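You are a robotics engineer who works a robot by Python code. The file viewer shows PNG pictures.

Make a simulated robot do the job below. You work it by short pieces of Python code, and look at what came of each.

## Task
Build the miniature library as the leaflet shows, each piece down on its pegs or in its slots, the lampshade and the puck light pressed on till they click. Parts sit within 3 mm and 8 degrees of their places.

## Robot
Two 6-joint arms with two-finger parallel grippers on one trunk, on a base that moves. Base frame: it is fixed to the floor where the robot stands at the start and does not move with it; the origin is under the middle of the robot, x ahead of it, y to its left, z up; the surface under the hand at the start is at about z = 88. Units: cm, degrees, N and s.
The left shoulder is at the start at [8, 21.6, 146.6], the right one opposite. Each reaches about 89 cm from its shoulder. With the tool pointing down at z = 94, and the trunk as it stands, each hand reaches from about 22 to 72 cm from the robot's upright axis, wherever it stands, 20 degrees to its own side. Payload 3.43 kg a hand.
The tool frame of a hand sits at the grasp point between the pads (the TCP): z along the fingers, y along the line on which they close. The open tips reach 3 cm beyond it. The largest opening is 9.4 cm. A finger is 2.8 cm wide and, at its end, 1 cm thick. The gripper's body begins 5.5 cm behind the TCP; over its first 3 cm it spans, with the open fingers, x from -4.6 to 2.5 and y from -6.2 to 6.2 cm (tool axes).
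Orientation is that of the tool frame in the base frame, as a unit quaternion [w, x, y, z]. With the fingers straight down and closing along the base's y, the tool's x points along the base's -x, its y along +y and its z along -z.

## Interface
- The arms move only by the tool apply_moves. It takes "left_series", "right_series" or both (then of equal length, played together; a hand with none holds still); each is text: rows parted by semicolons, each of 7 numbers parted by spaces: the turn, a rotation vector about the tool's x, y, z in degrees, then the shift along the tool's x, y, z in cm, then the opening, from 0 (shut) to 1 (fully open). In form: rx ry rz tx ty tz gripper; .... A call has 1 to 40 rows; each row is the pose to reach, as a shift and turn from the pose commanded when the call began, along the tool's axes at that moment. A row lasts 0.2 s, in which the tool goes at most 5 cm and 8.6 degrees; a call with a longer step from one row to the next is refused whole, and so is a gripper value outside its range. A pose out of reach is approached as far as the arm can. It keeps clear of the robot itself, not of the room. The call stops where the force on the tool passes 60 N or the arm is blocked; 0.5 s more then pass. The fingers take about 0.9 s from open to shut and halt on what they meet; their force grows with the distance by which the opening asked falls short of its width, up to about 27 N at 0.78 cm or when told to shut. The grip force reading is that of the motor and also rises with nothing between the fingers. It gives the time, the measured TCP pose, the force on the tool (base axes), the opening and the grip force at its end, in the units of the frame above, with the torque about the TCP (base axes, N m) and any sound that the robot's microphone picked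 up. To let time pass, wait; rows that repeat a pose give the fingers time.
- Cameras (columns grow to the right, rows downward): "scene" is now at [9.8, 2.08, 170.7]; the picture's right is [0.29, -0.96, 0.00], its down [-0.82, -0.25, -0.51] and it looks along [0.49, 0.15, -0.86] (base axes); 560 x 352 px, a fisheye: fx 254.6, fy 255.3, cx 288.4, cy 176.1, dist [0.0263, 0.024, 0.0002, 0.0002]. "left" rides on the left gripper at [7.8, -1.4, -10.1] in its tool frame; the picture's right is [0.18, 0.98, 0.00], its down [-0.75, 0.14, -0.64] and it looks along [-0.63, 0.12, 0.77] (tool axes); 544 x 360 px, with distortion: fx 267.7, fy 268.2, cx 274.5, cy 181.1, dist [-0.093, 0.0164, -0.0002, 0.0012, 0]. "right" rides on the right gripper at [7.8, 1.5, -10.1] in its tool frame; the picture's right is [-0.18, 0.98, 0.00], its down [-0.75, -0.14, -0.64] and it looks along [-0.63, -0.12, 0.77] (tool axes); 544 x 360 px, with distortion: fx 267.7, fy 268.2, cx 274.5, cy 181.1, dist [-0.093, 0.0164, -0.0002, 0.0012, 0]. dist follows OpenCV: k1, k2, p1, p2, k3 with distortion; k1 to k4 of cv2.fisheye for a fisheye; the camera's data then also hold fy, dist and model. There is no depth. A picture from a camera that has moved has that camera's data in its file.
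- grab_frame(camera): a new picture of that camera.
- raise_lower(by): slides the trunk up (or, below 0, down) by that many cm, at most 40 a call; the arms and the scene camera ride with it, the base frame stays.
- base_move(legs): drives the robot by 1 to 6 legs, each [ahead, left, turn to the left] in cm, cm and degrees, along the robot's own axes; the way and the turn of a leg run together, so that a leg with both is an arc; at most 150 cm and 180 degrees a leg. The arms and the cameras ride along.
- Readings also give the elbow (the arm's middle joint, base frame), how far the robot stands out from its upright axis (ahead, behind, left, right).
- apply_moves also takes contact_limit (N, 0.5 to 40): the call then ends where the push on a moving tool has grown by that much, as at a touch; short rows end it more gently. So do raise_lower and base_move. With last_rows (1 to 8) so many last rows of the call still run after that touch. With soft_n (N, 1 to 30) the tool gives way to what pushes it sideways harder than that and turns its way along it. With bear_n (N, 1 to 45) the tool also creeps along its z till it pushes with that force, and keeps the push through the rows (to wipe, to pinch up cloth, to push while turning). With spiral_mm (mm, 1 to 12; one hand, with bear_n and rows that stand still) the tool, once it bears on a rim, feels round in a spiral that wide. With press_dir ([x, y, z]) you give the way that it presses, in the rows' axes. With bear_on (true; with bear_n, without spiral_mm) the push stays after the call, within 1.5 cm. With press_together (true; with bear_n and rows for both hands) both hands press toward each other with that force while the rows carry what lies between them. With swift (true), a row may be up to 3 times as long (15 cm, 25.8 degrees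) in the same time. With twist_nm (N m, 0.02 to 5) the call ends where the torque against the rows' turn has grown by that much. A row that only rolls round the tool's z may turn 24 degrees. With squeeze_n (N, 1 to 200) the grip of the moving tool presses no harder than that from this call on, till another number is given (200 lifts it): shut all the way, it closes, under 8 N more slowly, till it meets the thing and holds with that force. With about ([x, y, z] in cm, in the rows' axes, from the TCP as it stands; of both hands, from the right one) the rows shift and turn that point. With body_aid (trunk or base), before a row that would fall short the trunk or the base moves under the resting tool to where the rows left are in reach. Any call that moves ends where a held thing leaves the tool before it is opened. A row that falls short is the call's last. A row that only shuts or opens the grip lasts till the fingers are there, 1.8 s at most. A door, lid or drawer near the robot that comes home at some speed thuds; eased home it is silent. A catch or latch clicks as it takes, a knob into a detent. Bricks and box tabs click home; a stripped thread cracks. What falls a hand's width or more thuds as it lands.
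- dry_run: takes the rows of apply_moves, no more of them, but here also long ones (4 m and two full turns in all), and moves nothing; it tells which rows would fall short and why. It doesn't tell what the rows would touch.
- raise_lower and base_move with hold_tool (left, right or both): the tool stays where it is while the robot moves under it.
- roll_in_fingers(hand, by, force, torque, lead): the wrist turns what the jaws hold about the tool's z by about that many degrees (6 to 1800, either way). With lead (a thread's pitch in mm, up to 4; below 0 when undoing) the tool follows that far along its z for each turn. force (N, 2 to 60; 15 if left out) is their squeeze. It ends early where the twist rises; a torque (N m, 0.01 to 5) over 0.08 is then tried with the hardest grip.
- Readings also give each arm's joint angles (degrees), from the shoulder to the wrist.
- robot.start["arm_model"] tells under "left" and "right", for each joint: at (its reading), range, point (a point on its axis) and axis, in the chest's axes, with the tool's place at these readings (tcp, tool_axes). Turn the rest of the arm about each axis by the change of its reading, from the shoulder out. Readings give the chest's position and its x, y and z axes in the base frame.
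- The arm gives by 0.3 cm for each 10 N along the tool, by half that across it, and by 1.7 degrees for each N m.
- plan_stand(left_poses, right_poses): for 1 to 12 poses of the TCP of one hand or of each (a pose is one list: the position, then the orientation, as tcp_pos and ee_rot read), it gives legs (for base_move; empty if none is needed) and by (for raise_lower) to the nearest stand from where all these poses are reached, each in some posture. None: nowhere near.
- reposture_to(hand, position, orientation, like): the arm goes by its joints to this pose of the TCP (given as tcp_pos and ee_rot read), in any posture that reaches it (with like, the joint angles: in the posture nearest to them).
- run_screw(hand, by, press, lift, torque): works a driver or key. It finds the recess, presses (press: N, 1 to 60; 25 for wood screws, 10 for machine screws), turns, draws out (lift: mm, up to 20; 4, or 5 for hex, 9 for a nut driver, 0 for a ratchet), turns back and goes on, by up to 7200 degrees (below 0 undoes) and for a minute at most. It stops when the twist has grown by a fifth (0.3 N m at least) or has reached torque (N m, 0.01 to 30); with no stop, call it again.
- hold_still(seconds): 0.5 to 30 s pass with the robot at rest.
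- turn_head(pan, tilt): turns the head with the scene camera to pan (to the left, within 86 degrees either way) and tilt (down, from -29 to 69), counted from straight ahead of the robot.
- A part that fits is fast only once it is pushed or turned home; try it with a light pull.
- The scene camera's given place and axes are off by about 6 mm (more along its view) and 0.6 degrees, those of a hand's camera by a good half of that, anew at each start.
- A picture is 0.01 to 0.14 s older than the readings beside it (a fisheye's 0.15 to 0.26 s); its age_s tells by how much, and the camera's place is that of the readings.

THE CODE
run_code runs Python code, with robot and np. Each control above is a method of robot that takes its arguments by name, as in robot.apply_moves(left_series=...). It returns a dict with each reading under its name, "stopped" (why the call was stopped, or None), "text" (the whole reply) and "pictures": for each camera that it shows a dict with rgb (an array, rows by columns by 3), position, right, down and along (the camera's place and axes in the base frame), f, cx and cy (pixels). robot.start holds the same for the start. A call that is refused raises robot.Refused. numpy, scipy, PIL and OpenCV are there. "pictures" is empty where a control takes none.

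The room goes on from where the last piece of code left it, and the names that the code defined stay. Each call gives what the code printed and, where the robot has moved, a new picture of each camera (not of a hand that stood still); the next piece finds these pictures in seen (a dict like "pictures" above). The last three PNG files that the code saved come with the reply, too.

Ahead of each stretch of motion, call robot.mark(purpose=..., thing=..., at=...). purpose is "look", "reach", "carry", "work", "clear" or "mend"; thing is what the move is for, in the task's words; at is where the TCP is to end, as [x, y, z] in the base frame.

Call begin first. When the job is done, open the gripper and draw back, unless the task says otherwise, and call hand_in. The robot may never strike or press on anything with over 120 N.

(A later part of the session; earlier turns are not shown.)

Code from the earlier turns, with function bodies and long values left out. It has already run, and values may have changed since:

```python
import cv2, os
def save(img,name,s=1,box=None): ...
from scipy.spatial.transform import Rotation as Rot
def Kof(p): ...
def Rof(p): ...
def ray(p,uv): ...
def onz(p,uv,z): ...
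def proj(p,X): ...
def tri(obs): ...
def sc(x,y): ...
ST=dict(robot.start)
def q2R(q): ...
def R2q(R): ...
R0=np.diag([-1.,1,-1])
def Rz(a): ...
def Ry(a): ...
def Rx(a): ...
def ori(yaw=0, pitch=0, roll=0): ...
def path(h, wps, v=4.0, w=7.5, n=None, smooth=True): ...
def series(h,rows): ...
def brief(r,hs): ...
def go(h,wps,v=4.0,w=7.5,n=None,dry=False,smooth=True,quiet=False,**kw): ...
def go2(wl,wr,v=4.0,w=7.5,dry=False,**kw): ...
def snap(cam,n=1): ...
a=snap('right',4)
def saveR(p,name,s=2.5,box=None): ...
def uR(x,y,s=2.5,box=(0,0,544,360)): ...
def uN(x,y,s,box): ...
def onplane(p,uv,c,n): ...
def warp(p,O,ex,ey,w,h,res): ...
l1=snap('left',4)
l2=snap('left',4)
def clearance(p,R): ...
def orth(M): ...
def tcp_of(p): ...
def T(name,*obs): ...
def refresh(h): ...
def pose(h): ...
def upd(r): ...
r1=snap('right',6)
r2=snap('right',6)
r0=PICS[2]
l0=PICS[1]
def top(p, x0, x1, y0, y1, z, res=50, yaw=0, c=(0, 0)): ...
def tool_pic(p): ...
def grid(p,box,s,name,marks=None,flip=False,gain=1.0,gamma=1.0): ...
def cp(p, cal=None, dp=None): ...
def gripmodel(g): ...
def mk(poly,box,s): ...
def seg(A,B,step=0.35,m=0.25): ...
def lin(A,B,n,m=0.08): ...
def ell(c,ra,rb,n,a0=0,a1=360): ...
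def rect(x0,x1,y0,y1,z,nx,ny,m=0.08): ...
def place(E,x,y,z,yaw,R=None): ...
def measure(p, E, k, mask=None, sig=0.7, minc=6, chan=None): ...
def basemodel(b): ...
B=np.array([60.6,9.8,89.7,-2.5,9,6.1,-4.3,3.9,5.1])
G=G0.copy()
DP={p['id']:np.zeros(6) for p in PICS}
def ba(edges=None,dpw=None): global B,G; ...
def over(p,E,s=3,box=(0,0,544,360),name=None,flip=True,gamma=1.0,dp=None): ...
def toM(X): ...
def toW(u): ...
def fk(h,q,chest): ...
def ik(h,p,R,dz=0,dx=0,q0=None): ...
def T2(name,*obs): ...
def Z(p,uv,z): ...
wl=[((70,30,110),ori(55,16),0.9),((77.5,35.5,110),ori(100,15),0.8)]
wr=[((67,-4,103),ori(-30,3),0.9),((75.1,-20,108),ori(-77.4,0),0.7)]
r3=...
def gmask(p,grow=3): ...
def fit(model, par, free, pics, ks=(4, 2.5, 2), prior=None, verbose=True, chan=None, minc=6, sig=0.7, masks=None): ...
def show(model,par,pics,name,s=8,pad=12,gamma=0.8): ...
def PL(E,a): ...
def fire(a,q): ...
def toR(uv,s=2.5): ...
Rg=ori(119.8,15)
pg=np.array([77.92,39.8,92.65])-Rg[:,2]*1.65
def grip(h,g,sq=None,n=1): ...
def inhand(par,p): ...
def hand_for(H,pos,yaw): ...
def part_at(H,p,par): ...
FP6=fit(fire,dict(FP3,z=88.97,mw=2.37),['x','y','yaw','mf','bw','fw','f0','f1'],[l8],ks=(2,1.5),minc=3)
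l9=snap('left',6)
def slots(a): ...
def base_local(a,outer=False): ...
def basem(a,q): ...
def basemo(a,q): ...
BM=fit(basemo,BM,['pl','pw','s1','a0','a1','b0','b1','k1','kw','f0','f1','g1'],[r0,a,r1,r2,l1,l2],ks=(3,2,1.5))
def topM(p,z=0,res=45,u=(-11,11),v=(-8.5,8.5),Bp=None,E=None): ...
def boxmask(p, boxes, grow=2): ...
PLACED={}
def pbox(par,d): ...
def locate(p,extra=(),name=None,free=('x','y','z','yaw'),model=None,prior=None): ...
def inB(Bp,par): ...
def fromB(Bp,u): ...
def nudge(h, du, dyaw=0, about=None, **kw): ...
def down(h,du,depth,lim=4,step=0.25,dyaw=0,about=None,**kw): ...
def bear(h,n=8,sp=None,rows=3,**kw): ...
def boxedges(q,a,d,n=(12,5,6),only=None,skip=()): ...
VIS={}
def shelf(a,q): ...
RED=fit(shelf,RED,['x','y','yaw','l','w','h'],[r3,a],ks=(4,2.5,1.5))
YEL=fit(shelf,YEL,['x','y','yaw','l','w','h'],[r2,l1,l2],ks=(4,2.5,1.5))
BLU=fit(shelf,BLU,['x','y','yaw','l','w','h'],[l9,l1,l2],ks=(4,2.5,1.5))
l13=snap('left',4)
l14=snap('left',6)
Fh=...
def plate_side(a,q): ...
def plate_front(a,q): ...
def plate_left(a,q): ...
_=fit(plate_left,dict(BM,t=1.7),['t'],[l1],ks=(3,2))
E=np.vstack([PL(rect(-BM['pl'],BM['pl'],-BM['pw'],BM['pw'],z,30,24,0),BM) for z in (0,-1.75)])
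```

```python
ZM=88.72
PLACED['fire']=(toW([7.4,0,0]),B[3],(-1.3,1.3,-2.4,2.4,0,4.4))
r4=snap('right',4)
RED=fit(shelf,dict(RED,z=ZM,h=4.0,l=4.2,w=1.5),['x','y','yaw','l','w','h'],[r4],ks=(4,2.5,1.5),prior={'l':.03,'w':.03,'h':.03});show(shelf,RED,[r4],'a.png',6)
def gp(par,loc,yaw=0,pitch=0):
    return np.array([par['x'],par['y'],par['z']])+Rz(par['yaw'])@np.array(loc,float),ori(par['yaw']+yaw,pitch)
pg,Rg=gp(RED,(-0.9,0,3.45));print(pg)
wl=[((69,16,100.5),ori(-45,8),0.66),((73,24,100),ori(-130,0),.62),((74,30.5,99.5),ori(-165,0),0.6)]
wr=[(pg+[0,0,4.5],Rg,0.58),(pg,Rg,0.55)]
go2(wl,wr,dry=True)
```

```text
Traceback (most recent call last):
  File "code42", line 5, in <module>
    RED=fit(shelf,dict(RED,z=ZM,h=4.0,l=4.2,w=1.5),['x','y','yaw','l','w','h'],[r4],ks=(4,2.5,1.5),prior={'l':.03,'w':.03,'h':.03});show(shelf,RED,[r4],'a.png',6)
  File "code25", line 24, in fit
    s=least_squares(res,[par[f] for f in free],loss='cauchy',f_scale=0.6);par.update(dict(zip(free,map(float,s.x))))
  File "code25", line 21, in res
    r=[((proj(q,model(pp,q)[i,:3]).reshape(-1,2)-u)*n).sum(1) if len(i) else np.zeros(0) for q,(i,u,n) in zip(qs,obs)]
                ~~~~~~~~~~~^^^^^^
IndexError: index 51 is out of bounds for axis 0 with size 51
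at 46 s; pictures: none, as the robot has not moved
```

```python
def boxedges(q,a,d,n=(12,5,6),only=None,skip=(),sub=0):
    x0,x1,y0,y1,z0,z1=d;R=Rz(a['yaw'])@Ry(a.get('ry',0))@Rx(a.get('rx',0))
    key=(q.get('id'),a.get('tag'),sub)
    c=R.T@(q['position']-[a['x'],a['y'],a['z']]);m=0.06*np.linalg.norm(c)
    f=VIS.setdefault(key,{'x0':c[0]<x0-m,'x1':c[0]>x1+m,'y0':c[1]<y0-m,'y1':c[1]>y1+m,'z0':False,'z1':c[2]>z1})
    V={'x0':x0,'x1':x1,'y0':y0,'y1':y1,'z0':z0,'z1':z1};E=[]
    for ax,(A,Bx),nn in (('x',('y','z'),n[0]),('y',('x','z'),n[1]),('z',('x','y'),n[2])):
        for i in '01':
            for j in '01':
                k1,k2=A+i,Bx+j
                if (f[k1] or f[k2]) and k1+k2 not in skip and (only is None or k1+k2 in only):
                    pa={A:V[k1],Bx:V[k2],ax:V[ax+'0']};pb={**pa,ax:V[ax+'1']}
                    E.append(lin([pa[k] for k in'xyz'],[pb[k] for k in'xyz'],nn))
    return np.vstack(E)
VIS={}
RED=fit(shelf,dict(RED,z=ZM,h=4.0,l=4.2,w=1.5),['x','y','yaw','l','w','h'],[r4],ks=(4,2.5,1.5));show(shelf,RED,[r4],'a.png',6)
def gp(par,loc,yaw=0,pitch=0):
    return np.array([par['x'],par['y'],par['z']])+Rz(par['yaw'])@np.array(loc,float),ori(par['yaw']+yaw,pitch)
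pg,Rg=gp(RED,(-0.9,0,3.45));print(pg)
wl=[((69,16,100.5),ori(-45,8),0.66),((73,24,100),ori(-130,0),.62),((74,30.5,99.5),ori(-165,0),0.6)]
wr=[(pg+[0,0,4.5],Rg,0.58),(pg,Rg,0.55)]
go2(wl,wr,dry=True)
```

```text
x=75.09(0.01) y=-21.09(0.04) yaw=-79.31(0.15) l=4.21(0.03) w=1.51(0.01) h=3.96(0.08) | rms [(51, 0.16)]
[ 74.92 -20.21  92.17]
24 left hand would fall short: row 6, 7, 8, 9, 10, 11, 12, 13, 14, 15, 16, 17, 18, 19, 20, 21, 22, 24 (row 6: joint 5 at its end (1 is at the shoulder); short by 1.1 cm and 7.0 degrees; no clear posture reaches the last pose from here; it does with the base 0.0 cm ahead and 10.0 to the left; it does with the tool turned by [14.0, 4.0, 0.0] degrees about the base axes; with body_aid the robot looks for a place from which the rows are in reach)
at 46 s; pictures: scene, a.png
```

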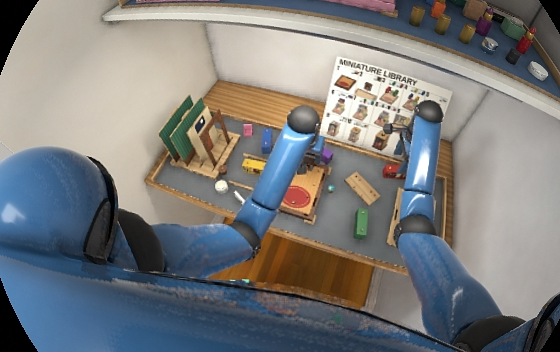

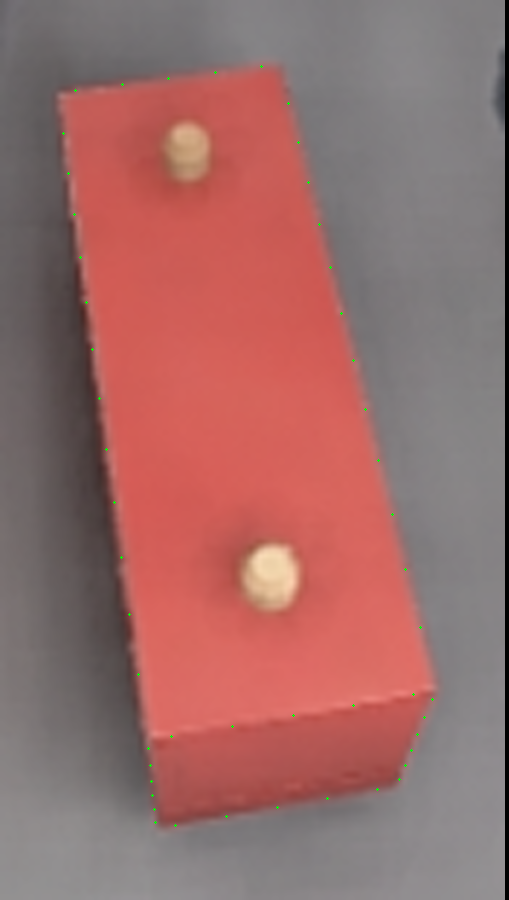

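```python
robot.mark(purpose='reach',thing='red bookcase',at=list(pg))
go('right',[(pg+[0,0,4.4],Rg,0.56),(pg,Rg,0.5)],v=2.2)
r5=snap('right',3);show(shelf,RED,[r5],'a.png',5,pad=30)
_=fit(shelf,RED,['x','y','yaw','z'],[r5],ks=(3,2,1.5))
```

```text
right p [ 74.79 -20.3   92.26] yaw/roll/pitch [-79.4    0.1   -0.13] F [-1.1, 0.6, 0.0] T [0.01, 0.01, -0.03] w 4.7 gf 0.1
  t 48.3 stopped: None ["right joints allow a turn about the tool's z of: [90.0, -250.0]"]
x=74.99(0.01) y=-21.12(0.02) yaw=-79.06(0.16) z=88.87(0.04) | rms [(38, 0.3)]
at 48 s; pictures: scene, right, a.png
```

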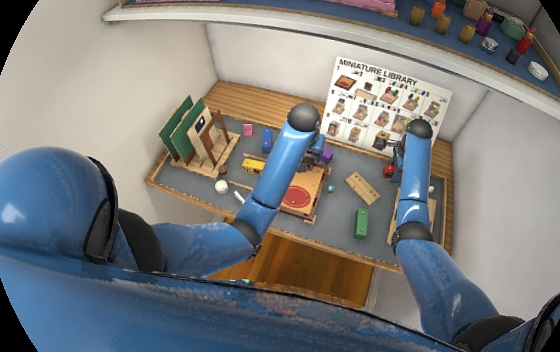

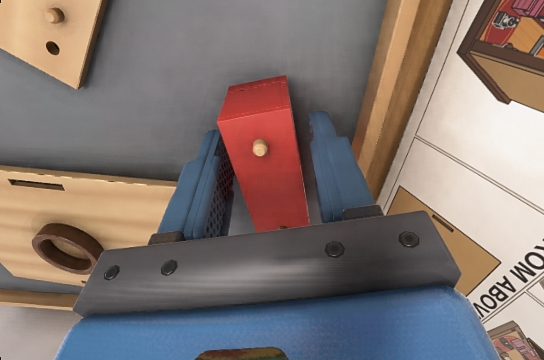

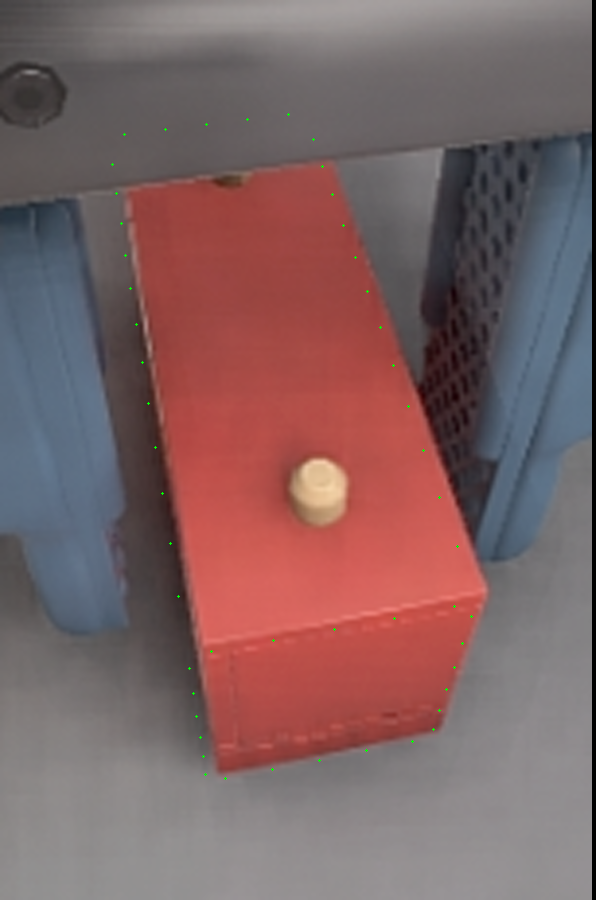

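```python
grip('right',0,14)
r6=snap('right',4);RED1=fit(shelf,RED,['x','y','yaw','z'],[r6],ks=(3,2,1.5));print(inhand(RED1,r6)[0])
robot.mark(purpose='carry',thing='red bookcase',at=list(pose('right')[0]+[0,0,9]))
r=upd(robot.raise_lower(by=9));brief(r,['left','right'])
H=inhand(RED1,r6)
ph,Rh=hand_for(H,toW([4.42,4.49,1.5]),B[3])
wl=[((71,22,104),ori(-90,5),0.62),((74,30.5,101),ori(-165,0),0.6)]
wr=[((68,-5,100),ori(-45,0)),(ph+[-1.2,-1.5,4.6],Rh),(ph+[0,0,1.5],Rh),(ph,Rh)]
go2(wl,wr,dry=True)
```

```text
right p [ 74.8  -20.31  92.29] yaw/roll/pitch [-79.39   0.08  -0.13] F [0.1, 0.7, 1.5] T [0.01, 0.02, 0.01] w 3.42 gf 13.2
  t 49.5 stopped: None ["right joints allow a turn about the tool's z of: [90.0, -250.0]"]
x=74.89(0.01) y=-21.22(0.02) yaw=-79.54(0.23) z=88.67(0.05) | rms [(30, 0.18)]
[-0.92 -0.08  3.62]
left p [ 66.95   9.77 108.81] yaw/roll/pitch [-2.91 -1.02 15.46] F [0.7, 0.4, 0.1] T [0.02, -0.05, -0.01] w 6.24 gf 0.0
right p [ 74.81 -20.27 101.03] yaw/roll/pitch [-79.45   0.    -0.14] F [0.6, 0.2, -0.5] T [0.02, 0.0, -0.02] w 3.39 gf 13.2
  t 51.2 stopped: None []
24 every row is in reach
at 51 s; pictures: scene, right, left
```

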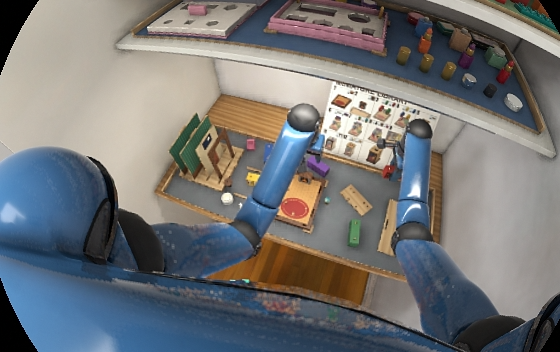

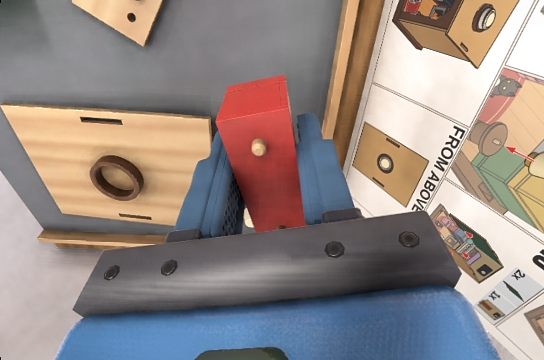

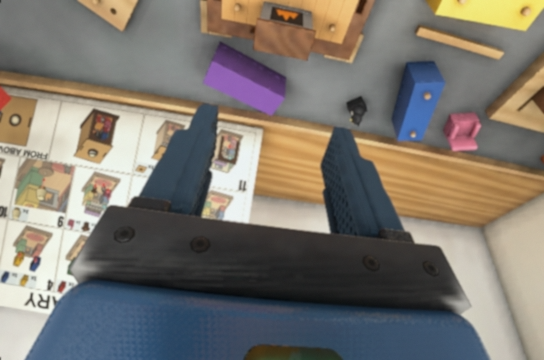

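```python
r7=snap('right',6);s9=snap('scene',3)
Rh_=part_at(H,r7,RED1);Rh2=fit(shelf,Rh_,['x','y','z','yaw','rx','ry'],[r7],ks=(3,2,1.5));print(inhand(Rh2,r7)[0])
w=ST['right_gripper_width']/2
E=np.vstack([lin((1.3,s*w,2.85),(1.3,s*w,-4),14,0) for s in(-1,1)])
grid(r7,(170,60,370,250),6,'a.png',np.vstack([proj(cp(tool_pic(r7)),E[:,:3]),proj(cp(r7),shelf(Rh2,cp(r7))[:,:3])]),True,gamma=.7)
```

```text
x=74.80(0.03) y=-21.21(0.03) z=97.30(0.09) yaw=-80.73(0.34) rx=-0.54(0.40) ry=0.30(0.37) | rms [(34, 0.45)]
[-0.93 -0.17  3.73]
at 51 s; pictures: a.png
```

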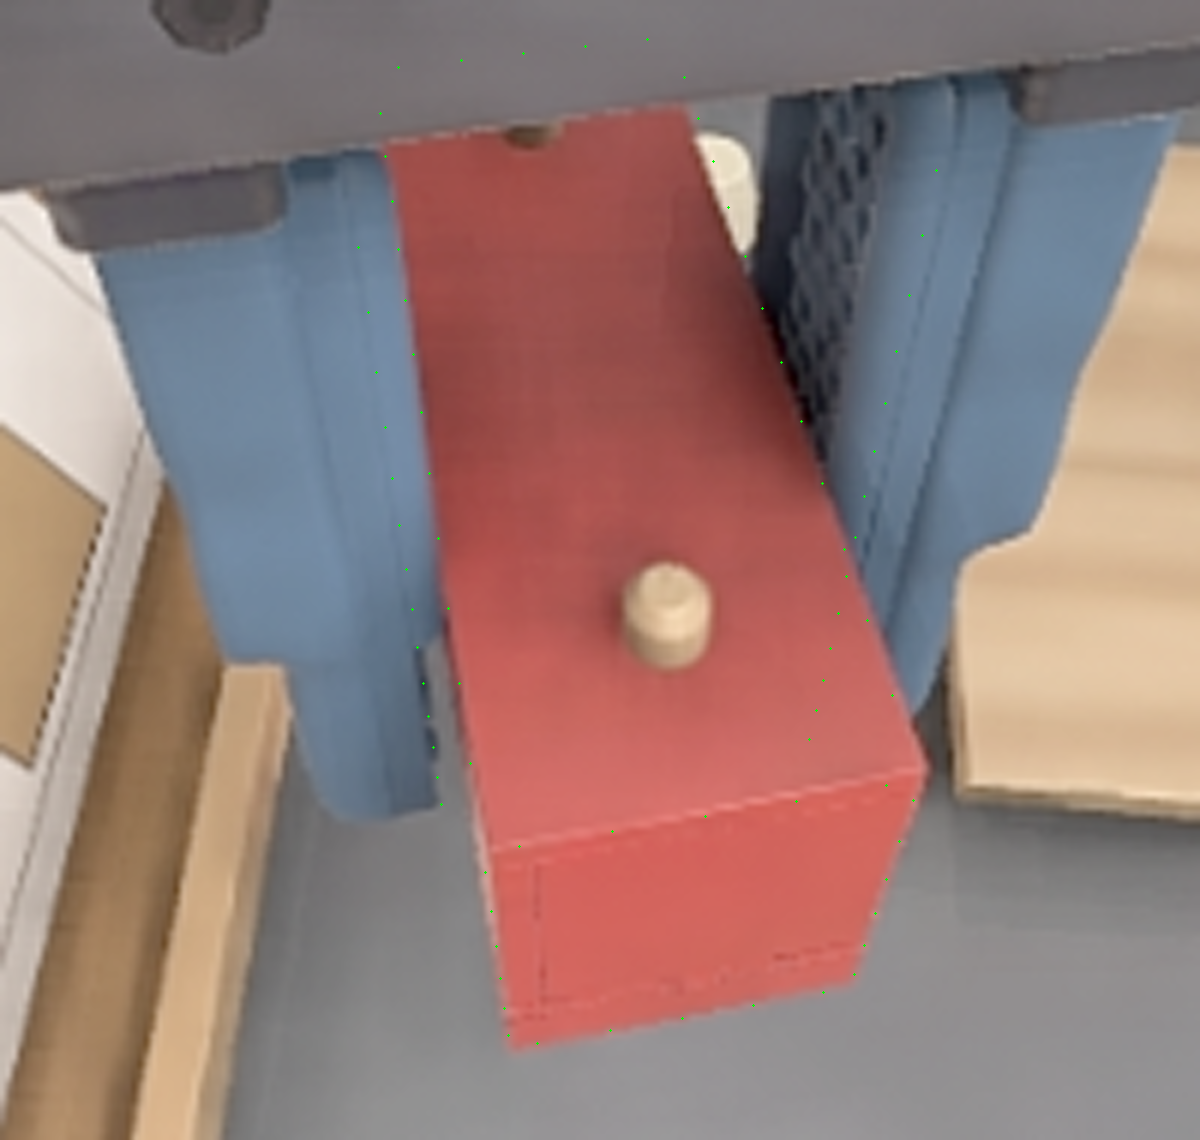

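```python
def shelf(a,q): return PL(boxedges(q,a,(-a['l'],a['l'],-a['w'],a['w'],0,a['h']),n=(30,14,10),skip=a.get('skip',())),a)
Rh2=fit(shelf,dict(Rh_,l=4.2,w=1.5,h=4.0),['x','y','z','yaw','rx','ry'],[r7],ks=(3,2,1.5),masks=[gmask(r7,0)&(np.arange(360)[:,None]>215)]);H=inhand(Rh2,r7);print(H[0],Rot.from_matrix(R0.T@H[1]).as_euler('ZYX',degrees=True))
RED1=Rh2
ph,_=hand_for((H[0],R0.T),toW([4.42,4.49,1.3]),B[3]);Rh=ori(B[3]);print(ph)
wr=[((68,-5,100),ori(-45,0)),(ph+[-1.2,-1.5,4.8],Rh),(ph+[0,0,1.8],Rh),(ph,Rh)]
robot.mark(purpose='carry',thing='red bookcase',at=list(ph))
go2(wl,wr)
r8=snap('right',6);l15=snap('left',4);saveR(r8,'a.png',3);saveR(l15,'b.png',2.5)
```

```text
x=74.91(0.02) y=-21.13(0.01) z=97.48(0.03) yaw=-79.45(0.16) rx=0.20(0.25) ry=-0.19(0.14) | rms [(96, 0.22)]
[-0.87 -0.05  3.55] [ 0.01 -0.33  0.2 ]
[64.22 14.43 95.4 ]
left p [ 73.86  30.27 101.17] yaw/roll/pitch [-163.12   -0.09    0.14] F [0.4, -1.1, -0.2] T [0.01, 0.06, 0.0] w 5.58 gf 0.0
right p [64.02 14.34 95.28] yaw/roll/pitch [-2.8  -0.27 -0.13] F [-0.6, 0.1, -1.4] T [-0.02, 0.0, 0.03] w 3.39 gf 12.2
  t 56.4 stopped: None ["left joints allow a turn about the tool's z of: [0.0, -340.0]", "right joints allow a turn about the tool's z of: [130.0, -210.0]"]
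at 56 s; pictures: scene, right, left, a.png, b.png
```

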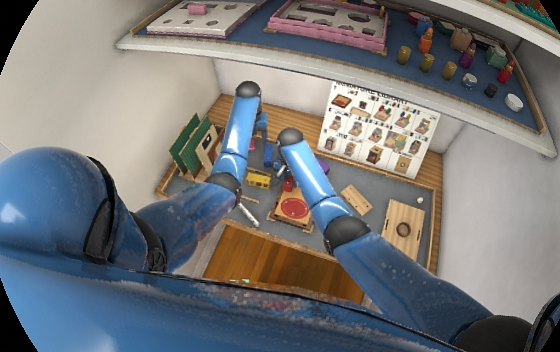

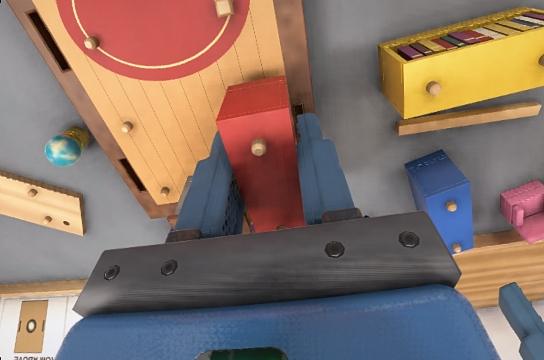

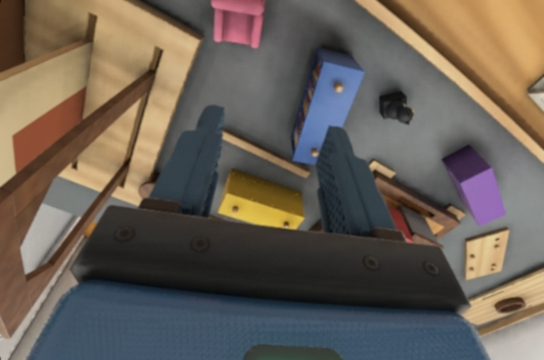

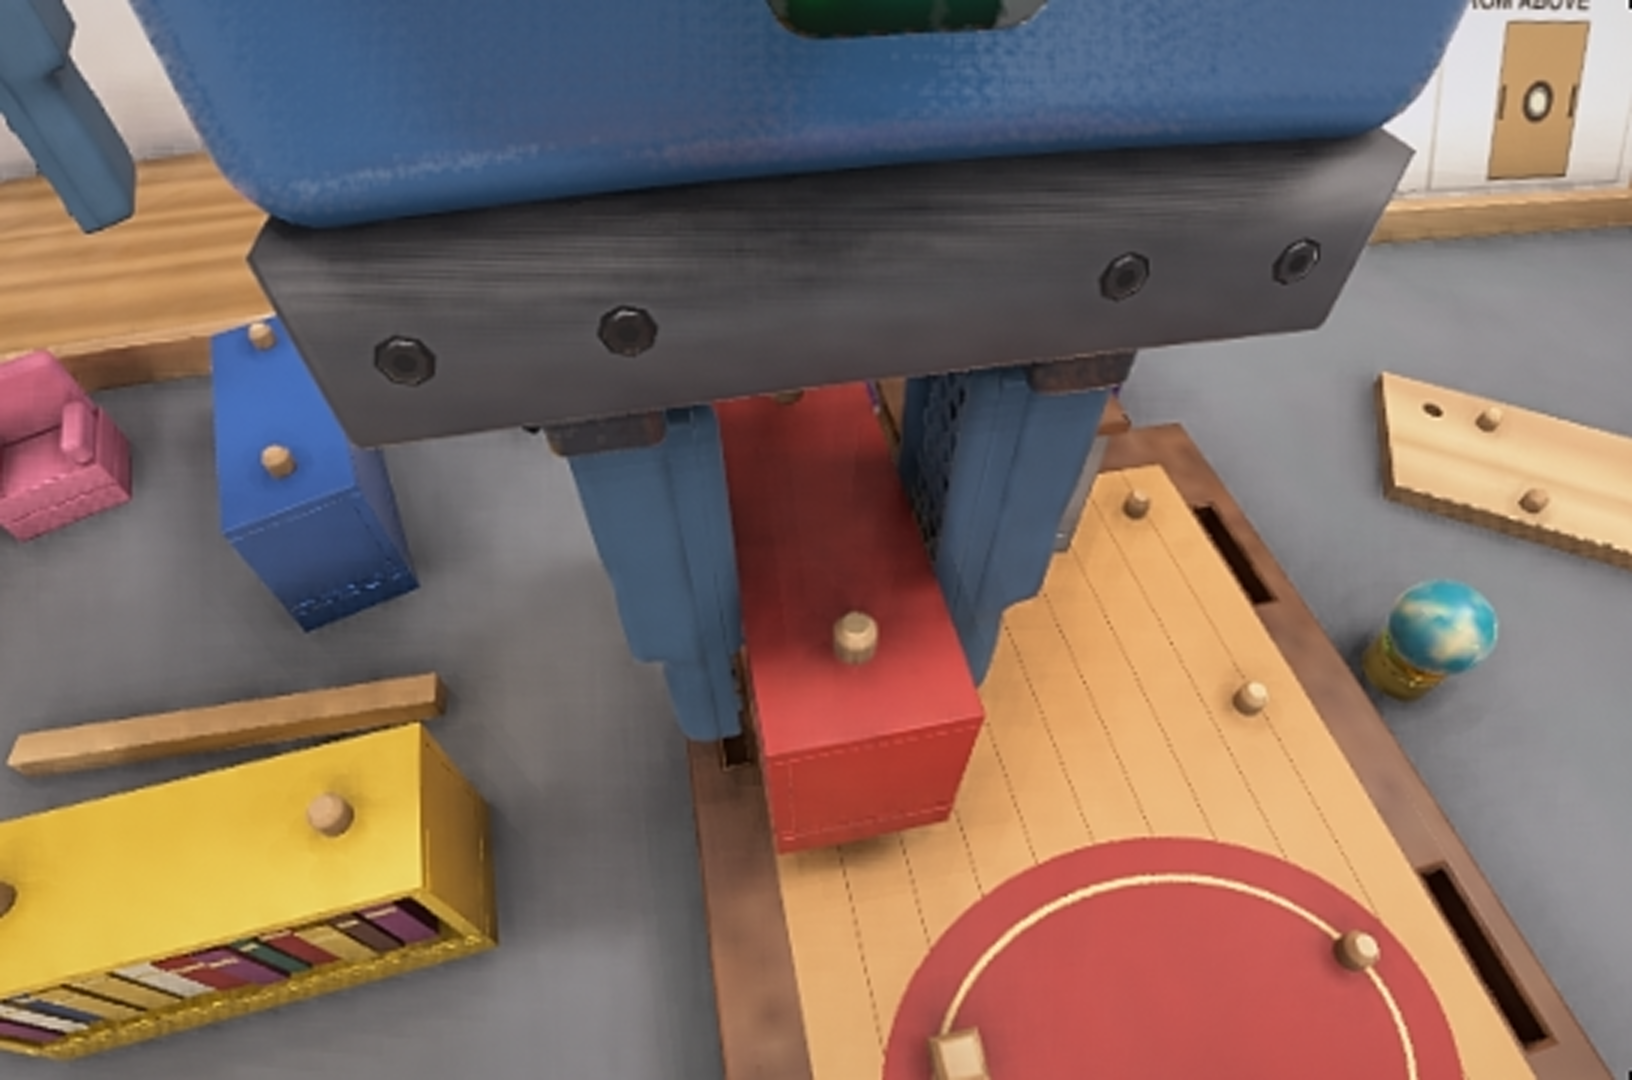

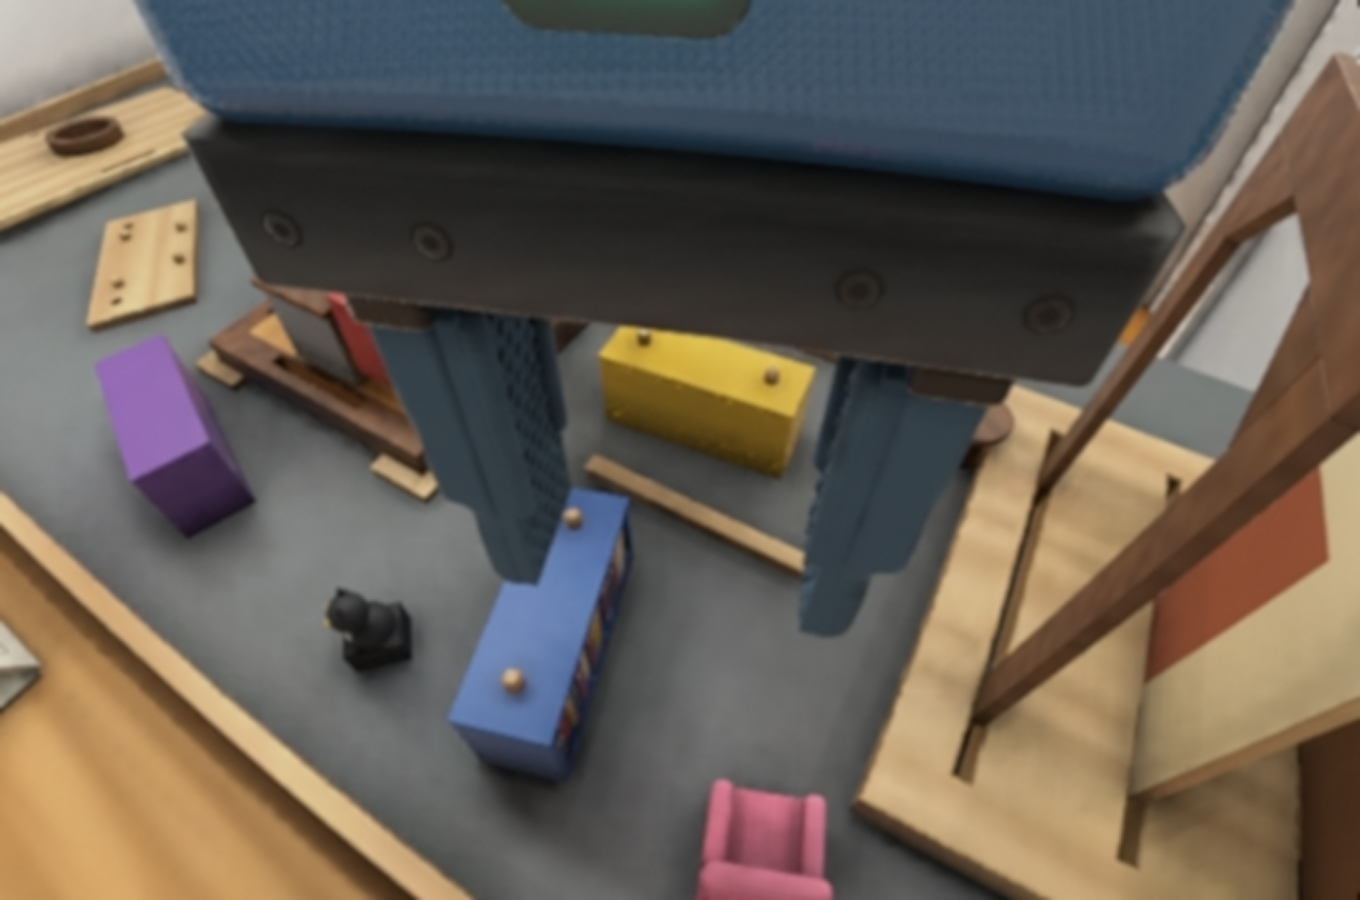

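```python
SD=(-4.2,4.2,-1.5,1.5,0,4.4)
def bodymask(p,grow=3):
    tp=cp(tool_pic(p));m=np.zeros((360,544),np.uint8);e=proj(tp,[(G[4],y,G[5]) for y in np.linspace(-4.63,4.63,9)])
    cv2.fillPoly(m,[np.int32(np.vstack([e,[[e[-1,0]+45,e[-1,1]+70],[544,360],[0,360],[e[0,0]-45,e[0,1]+70]]]))],1)
    return cv2.dilate(m,np.ones((2*grow+1,2*grow+1),np.uint8))>0
def check(h,model,par,H,dims,free=('x','y','z','yaw'),name=None,n=4,**kw):
    p=snap(h,n);Ph=part_at(H,p,par)
    if free: Ph=fit(model,Ph,list(free),[p],ks=(2,1.5),masks=[bodymask(p)],prior={'x':.2,'y':.2,'z':.06,'yaw':1})
    Bp=locate(p,[pbox(Ph,dims)],name,**kw);u=inB(Bp,Ph);print('part in plate frame',u,'tilt %.1f %.1f'%(Ph['rx'],Ph['ry']),' by readings',inB(BM,Ph));return p,Ph,Bp,u
p,Ph,Bp,u=check('right',shelf,RED1,H,SD,name='a.png')
```

```text
x=64.87(0.01) y=14.24(0.01) z=91.78(0.03) yaw=-2.91(0.16) | rms [(85, 0.28)]
x=60.41(0.01) y=9.99(0.01) z=90.45(0.01) yaw=-2.64(0.06) | rms [(150, 0.4)]
part in plate frame [ 4.26  4.45  1.33 -0.27] tilt -0.1 -0.2  by readings [ 4.21  4.39  1.23 -0.21]
at 56 s; pictures: a.png
```

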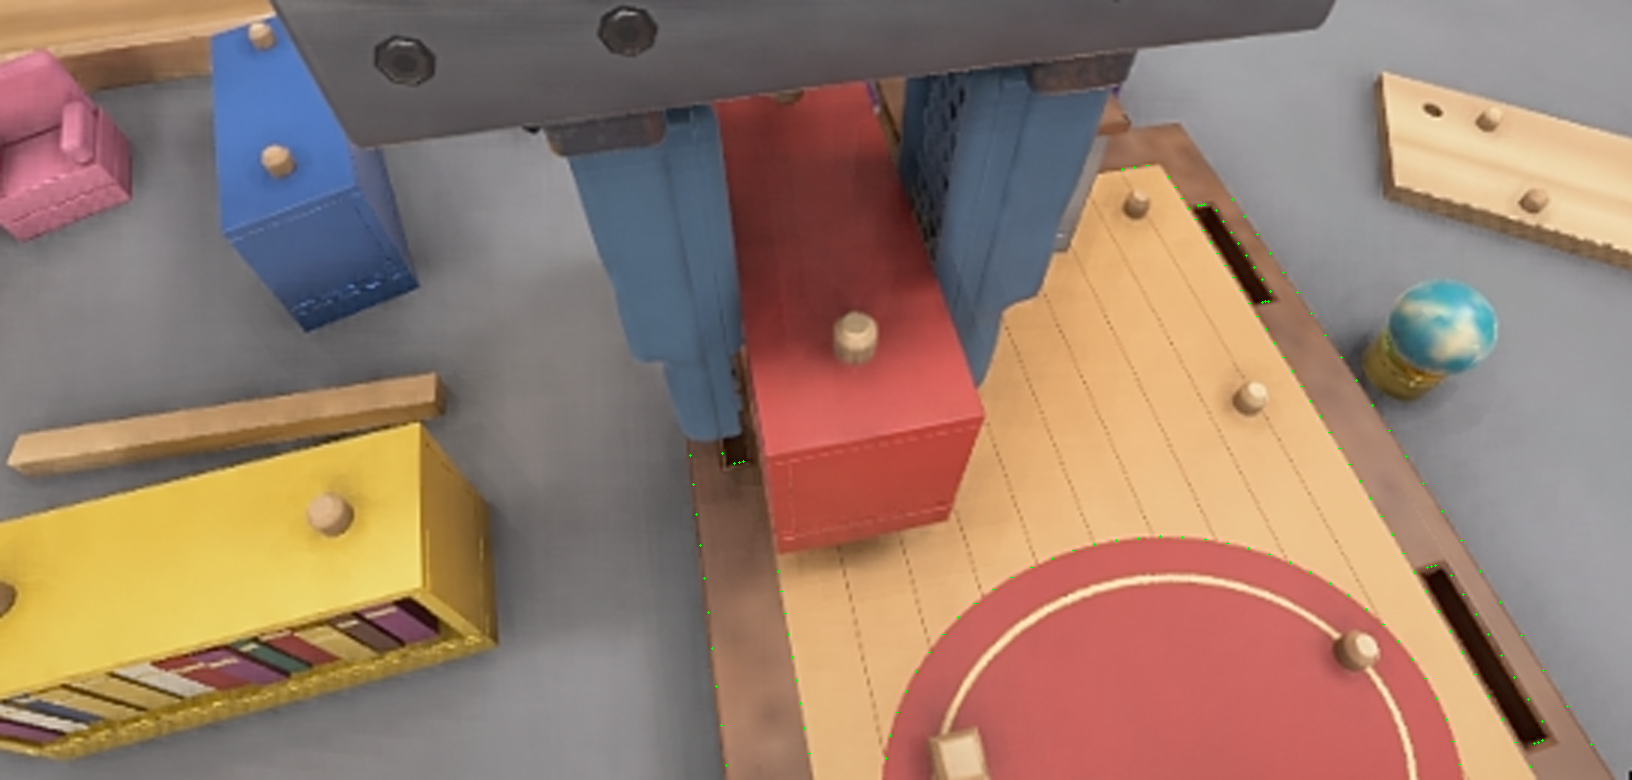

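```python
tg=np.array([4.42,4.49])
nudge('right',[*(tg-u[:2]),0.68-u[2]],-u[3],about=[Ph['x'],Ph['y'],0])
p,Ph,Bp,u=check('right',shelf,RED1,H,SD)
if np.abs(tg-u[:2]).max()<0.13:
    down('right',(tg-u[:2])*0.8,u[2]+0.35)
    p,Ph,Bp,u=check('right',shelf,RED1,H,SD,name='a.png')
```

```text
right p [64.28 14.37 94.79] yaw/roll/pitch [-2.33 -0.22 -0.11] F [-0.1, -0.1, 0.1] T [0.02, 0.02, 0.01] w 3.39 gf 12.5
  t 56.9 stopped: None ["right joints allow a turn about the tool's z of: [130.0, -210.0]"]
x=65.13(0.01) y=14.28(0.01) z=91.30(0.03) yaw=-2.47(0.15) | rms [(87, 0.31)]
x=60.46(0.01) y=9.96(0.01) z=90.53(0.01) yaw=-2.72(0.06) | rms [(143, 0.39)]
part in plate frame [4.45 4.54 0.77 0.26] tilt -0.0 -0.2  by readings [4.46 4.44 0.74 0.24]
right p [64.25 14.32 93.93] yaw/roll/pitch [-2.3  -0.19 -0.  ] F [-0.4, -0.7, 0.0] T [0.01, 0.03, -0.05] w 3.39 gf 12.6
  t 58.6 stopped: stopped in row 5 (right hand): the force on the tool changed by as much as was asked; the commanded pose now lies on the row's line, as far along as the tool got ["right joints allow a turn about the tool's z of: [130.0, -210.0]", "stopped in row 5 (right hand): the force on the tool changed by as much as was asked; the commanded pose now lies on the row's line, as far along as the tool got"]
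x=65.10(0.01) y=14.23(0.01) z=90.46(0.03) yaw=-2.39(0.17) | rms [(86, 0.31)]
x=60.51(0.01) y=9.94(0.01) z=90.42(0.01) yaw=-2.61(0.06) | rms [(132, 0.36)]
part in plate frame [4.39 4.5  0.04 0.22] tilt 0.0 -0.3  by readings [ 4.44  4.39 -0.09  0.31]
at 59 s; pictures: scene, right, a.png
```

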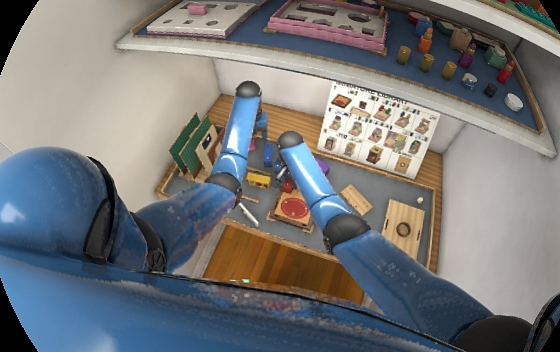

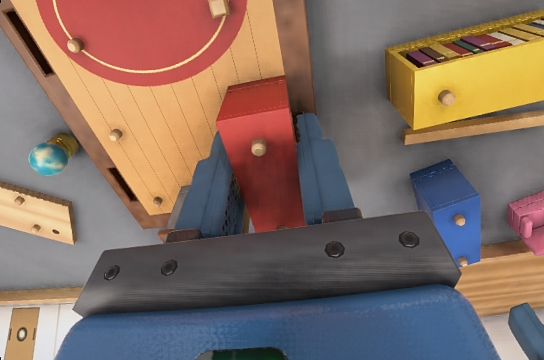

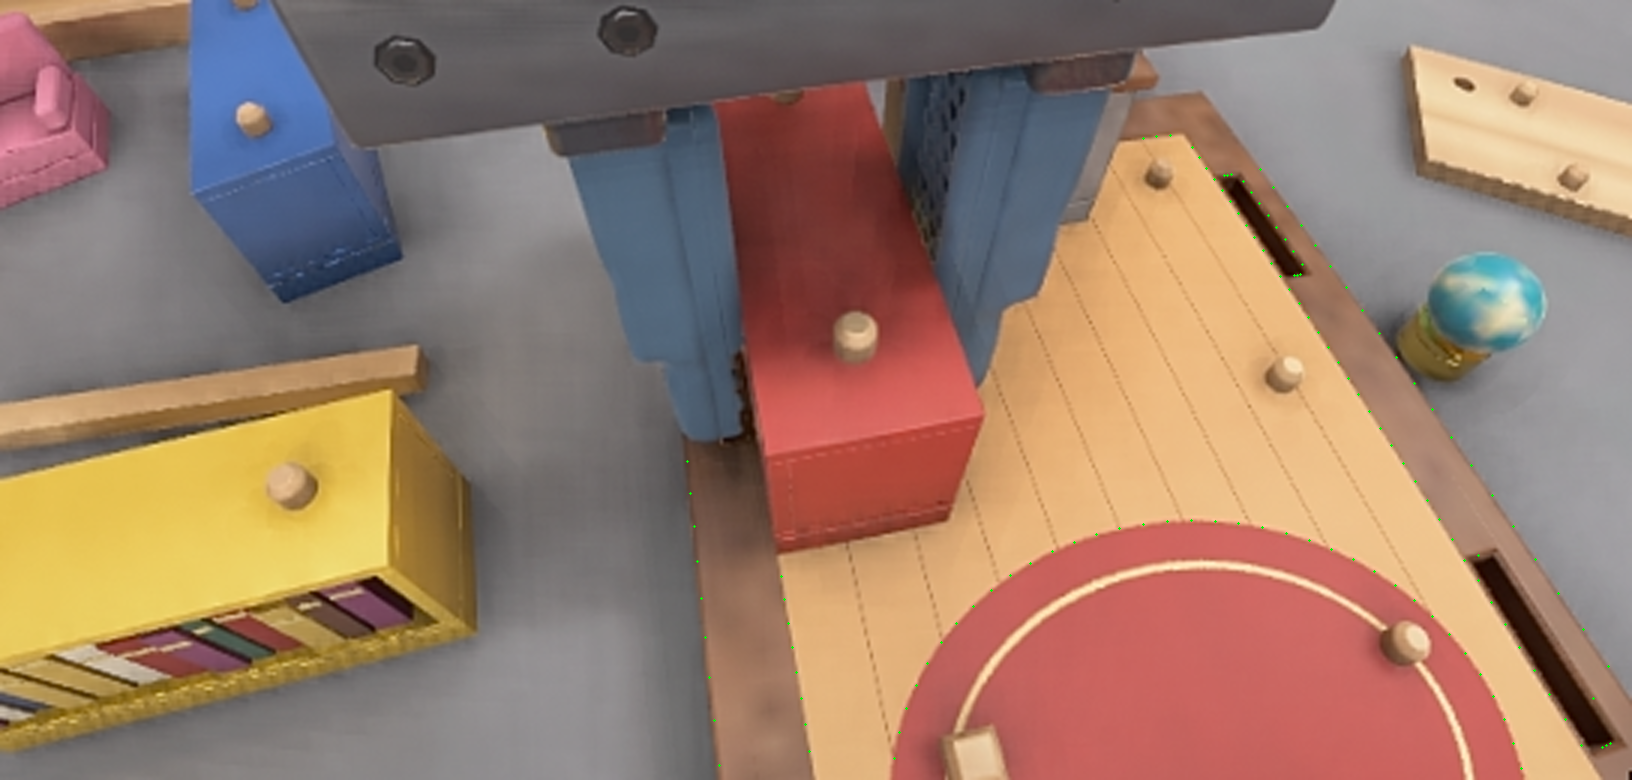

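```python
PLACED['red']=(toW([4.42,4.49,0]),B[3],SD)
GRN=dict(x=52.8,y=-11.5,z=ZM,yaw=187,l=4.2,w=1.5,h=4.0,tag='grn')
GRN=fit(shelf,GRN,['x','y','yaw'],[r2,r0],ks=(5,3,1.5))
pg,Rg=gp(GRN,(-0.9,0,3.45));print(pg)
p0,Rn=pose('right')
robot.mark(purpose='clear',thing='red bookcase',at=list(p0+[0,0,5]))
grip('right',0.46)
wr=[(p0+[0,0,4.8],Rn,0.47),((61,5,99.5),ori(60),0.52),((56.5,-6,98.7),ori(140),.56),(pg+[0,0,5.8],Rg,0.58)]
go('right',wr,dry=True)
```

```text
x=52.79(0.01) y=-11.52(0.01) yaw=186.53(0.14) | rms [(81, 0.21), (81, 0.12)]
[ 53.68 -11.42  92.17]
right p [64.21 14.31 93.88] yaw/roll/pitch [-2.28 -0.17 -0.  ] F [-0.2, 0.1, -0.2] T [0.03, -0.02, 0.06] w 4.29 gf 0.0
  t 60.4 stopped: None ["right joints allow a turn about the tool's z of: [130.0, -210.0]"]
28 right hand would fall short: row 27, 28 (row 27: joint 6 at its end (1 is at the shoulder); short by 0.1 cm and 21.0 degrees; another posture of the arm reaches the last pose; with body_aid the robot looks for a place from which the rows are in reach)
at 60 s; pictures: scene, right
```

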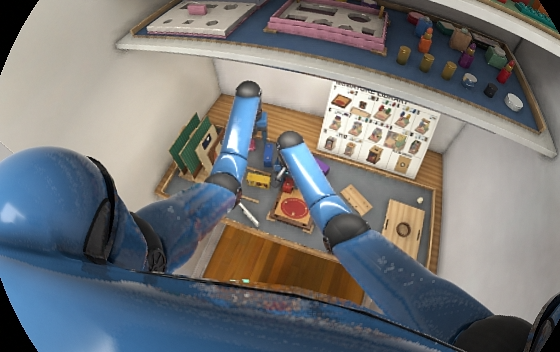

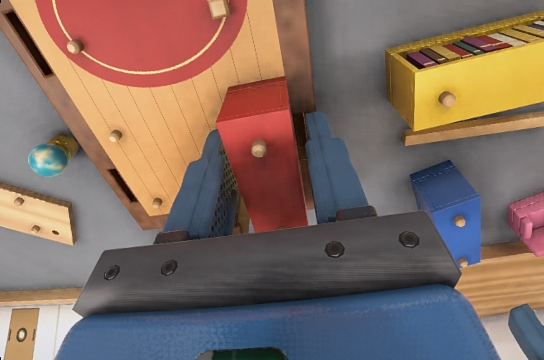

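```python
def series(h,rows):
    p0,Ra=pose(h);out=[];prev=np.zeros(3)
    for p,R,g in rows:
        rv=np.degrees(Rot.from_matrix(Ra.T@R).as_rotvec());t=Ra.T@(p-p0);n=np.linalg.norm(rv)
        if n>1e-6:
            alt=rv/n*(n-360)
            if np.linalg.norm(alt-prev)<np.linalg.norm(rv-prev): rv=alt
        prev=rv
        out.append(' '.join('%.3f'%x for x in [*rv,*t,min(1,max(0,g))]))
    return '; '.join(out)
go('right',wr,dry=True)
print(ik('right',pg+[0,0,5.8],Rg)[:2])
```

```text
28 every row is in reach
(array([ -16.48,    1.6 ,    0.  ,  109.95,    0.  , -111.57, -170.05]), np.float64(2.7602556416174437e-11))
at 60 s; pictures: scene
```

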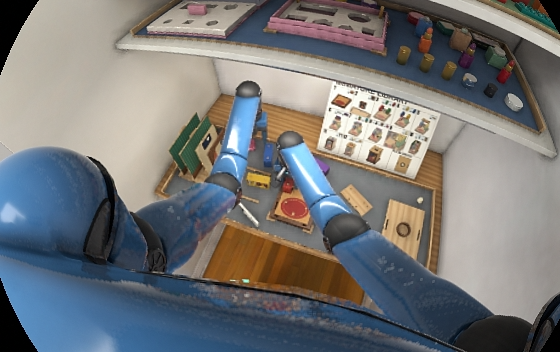

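```python
robot.mark(purpose='reach',thing='green bookcase',at=list(pg))
go('right',wr,w=8)
r9=snap('right',4)
GRN=fit(shelf,GRN,['x','y','yaw'],[r9],ks=(4,2.5,1.5));show(shelf,GRN,[r9],'a.png',5,pad=30);saveR(r9,'b.png')
```

```text
right p [ 53.52 -11.49  98.06] yaw/roll/pitch [-173.33   -0.07   -0.14] F [-0.5, -0.9, 0.1] T [0.01, -0.01, 0.02] w 5.37 gf 0.0
  t 66.2 stopped: None ["right joints allow a turn about the tool's z of: [340.0, 0.0]"]
x=52.49(0.01) y=-11.55(0.00) yaw=186.41(0.11) | rms [(122, 0.19)]
at 66 s; pictures: scene, right, a.png, b.png
```

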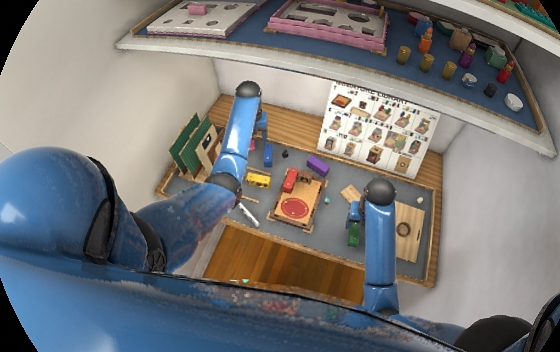

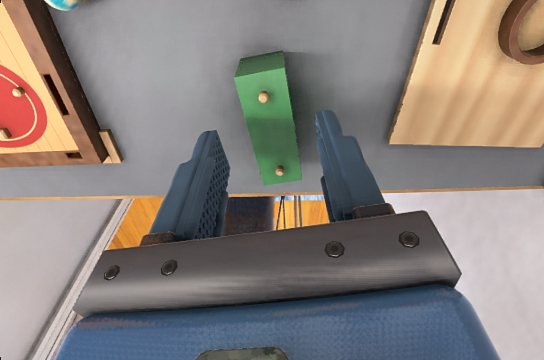

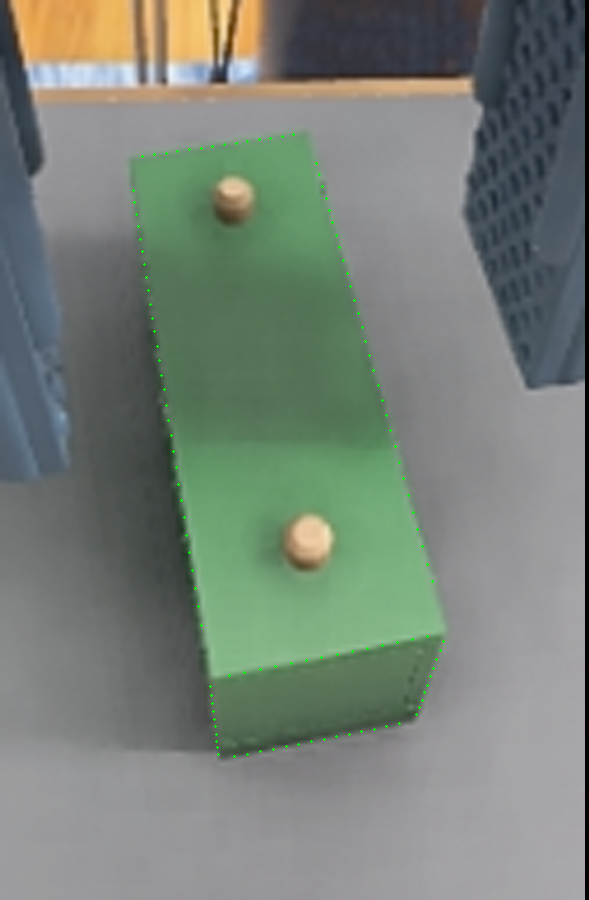

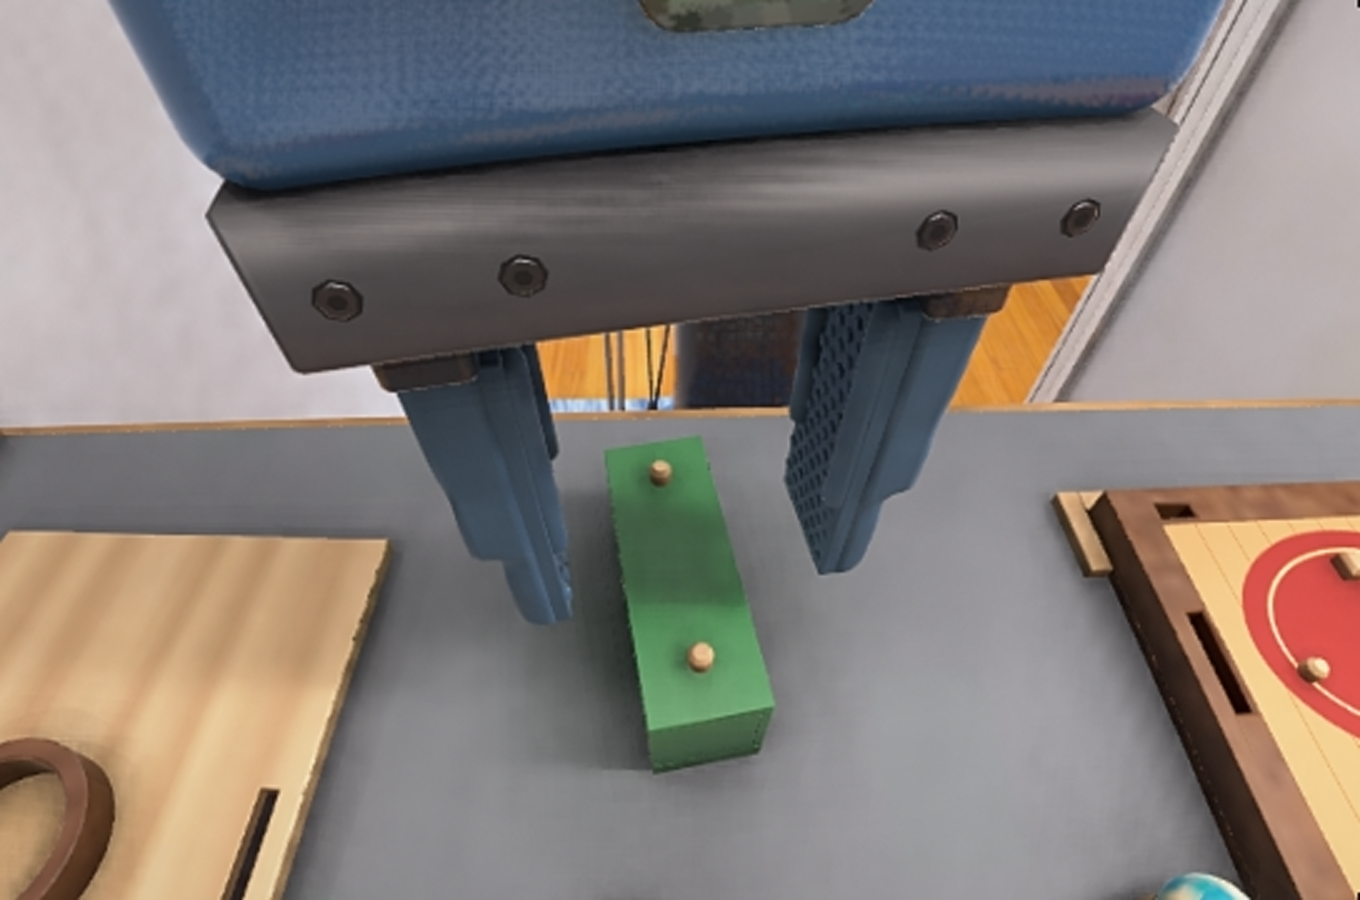

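```python
def pick_shelf(h,par,loc=(-0.9,0,3.45),yaw=0,g=0.5):
    pg,Rg=gp(par,loc,yaw)
    go(h,[(pg+[0,0,4.2],Rg,0.55),(pg,Rg,g)],v=2.2)
    grip(h,0,14);p=snap(h,5)
    par=fit(shelf,par,['x','y','z','yaw'],[p],ks=(4,2.5,1.5),masks=[bodymask(p)])
    H=inhand(par,p);print('in hand',H[0],Rot.from_matrix(R0.T@H[1]).as_euler('ZYX',degrees=True));show(shelf,par,[p],'a.png',5,pad=30)
    return par,H
GRN1,H=pick_shelf('right',GRN)
ph,_=hand_for((H[0],R0.T),toW([4.42,-4.49,1.3]),B[3]);Rh=ori(B[3]);p0,Rn=pose('right')
wr=[(p0+[0.3,0,5.6],Rn),((58.5,-5,99),ori(110)),(ph+[-2,-0.7,4.3],ori(10)),(ph+[0,0,2.2],Rh),(ph,Rh)]
go('right',wr,w=8,dry=True)
```

```text
right p [ 53.59 -11.46  91.98] yaw/roll/pitch [-173.72    0.04    0.2 ] F [0.0, -0.3, 0.3] T [0.0, -0.02, 0.0] w 4.69 gf 0.1
  t 67.6 stopped: None ["right joints allow a turn about the tool's z of: [340.0, 0.0]"]
right p [ 53.57 -11.48  92.03] yaw/roll/pitch [-173.73    0.09    0.22] F [0.3, -0.1, 1.0] T [-0.04, 0.0, -0.01] w 3.4 gf 12.7
  t 68.9 stopped: None ["right joints allow a turn about the tool's z of: [340.0, 0.0]"]
x=52.53(0.01) y=-11.48(0.01) z=88.65(0.03) yaw=185.23(0.14) | rms [(86, 0.38)]
in hand [-1.02 -0.12  3.38] [-1.04  0.21 -0.1 ]
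27 every row is in reach
at 69 s; pictures: scene, right, a.png
```

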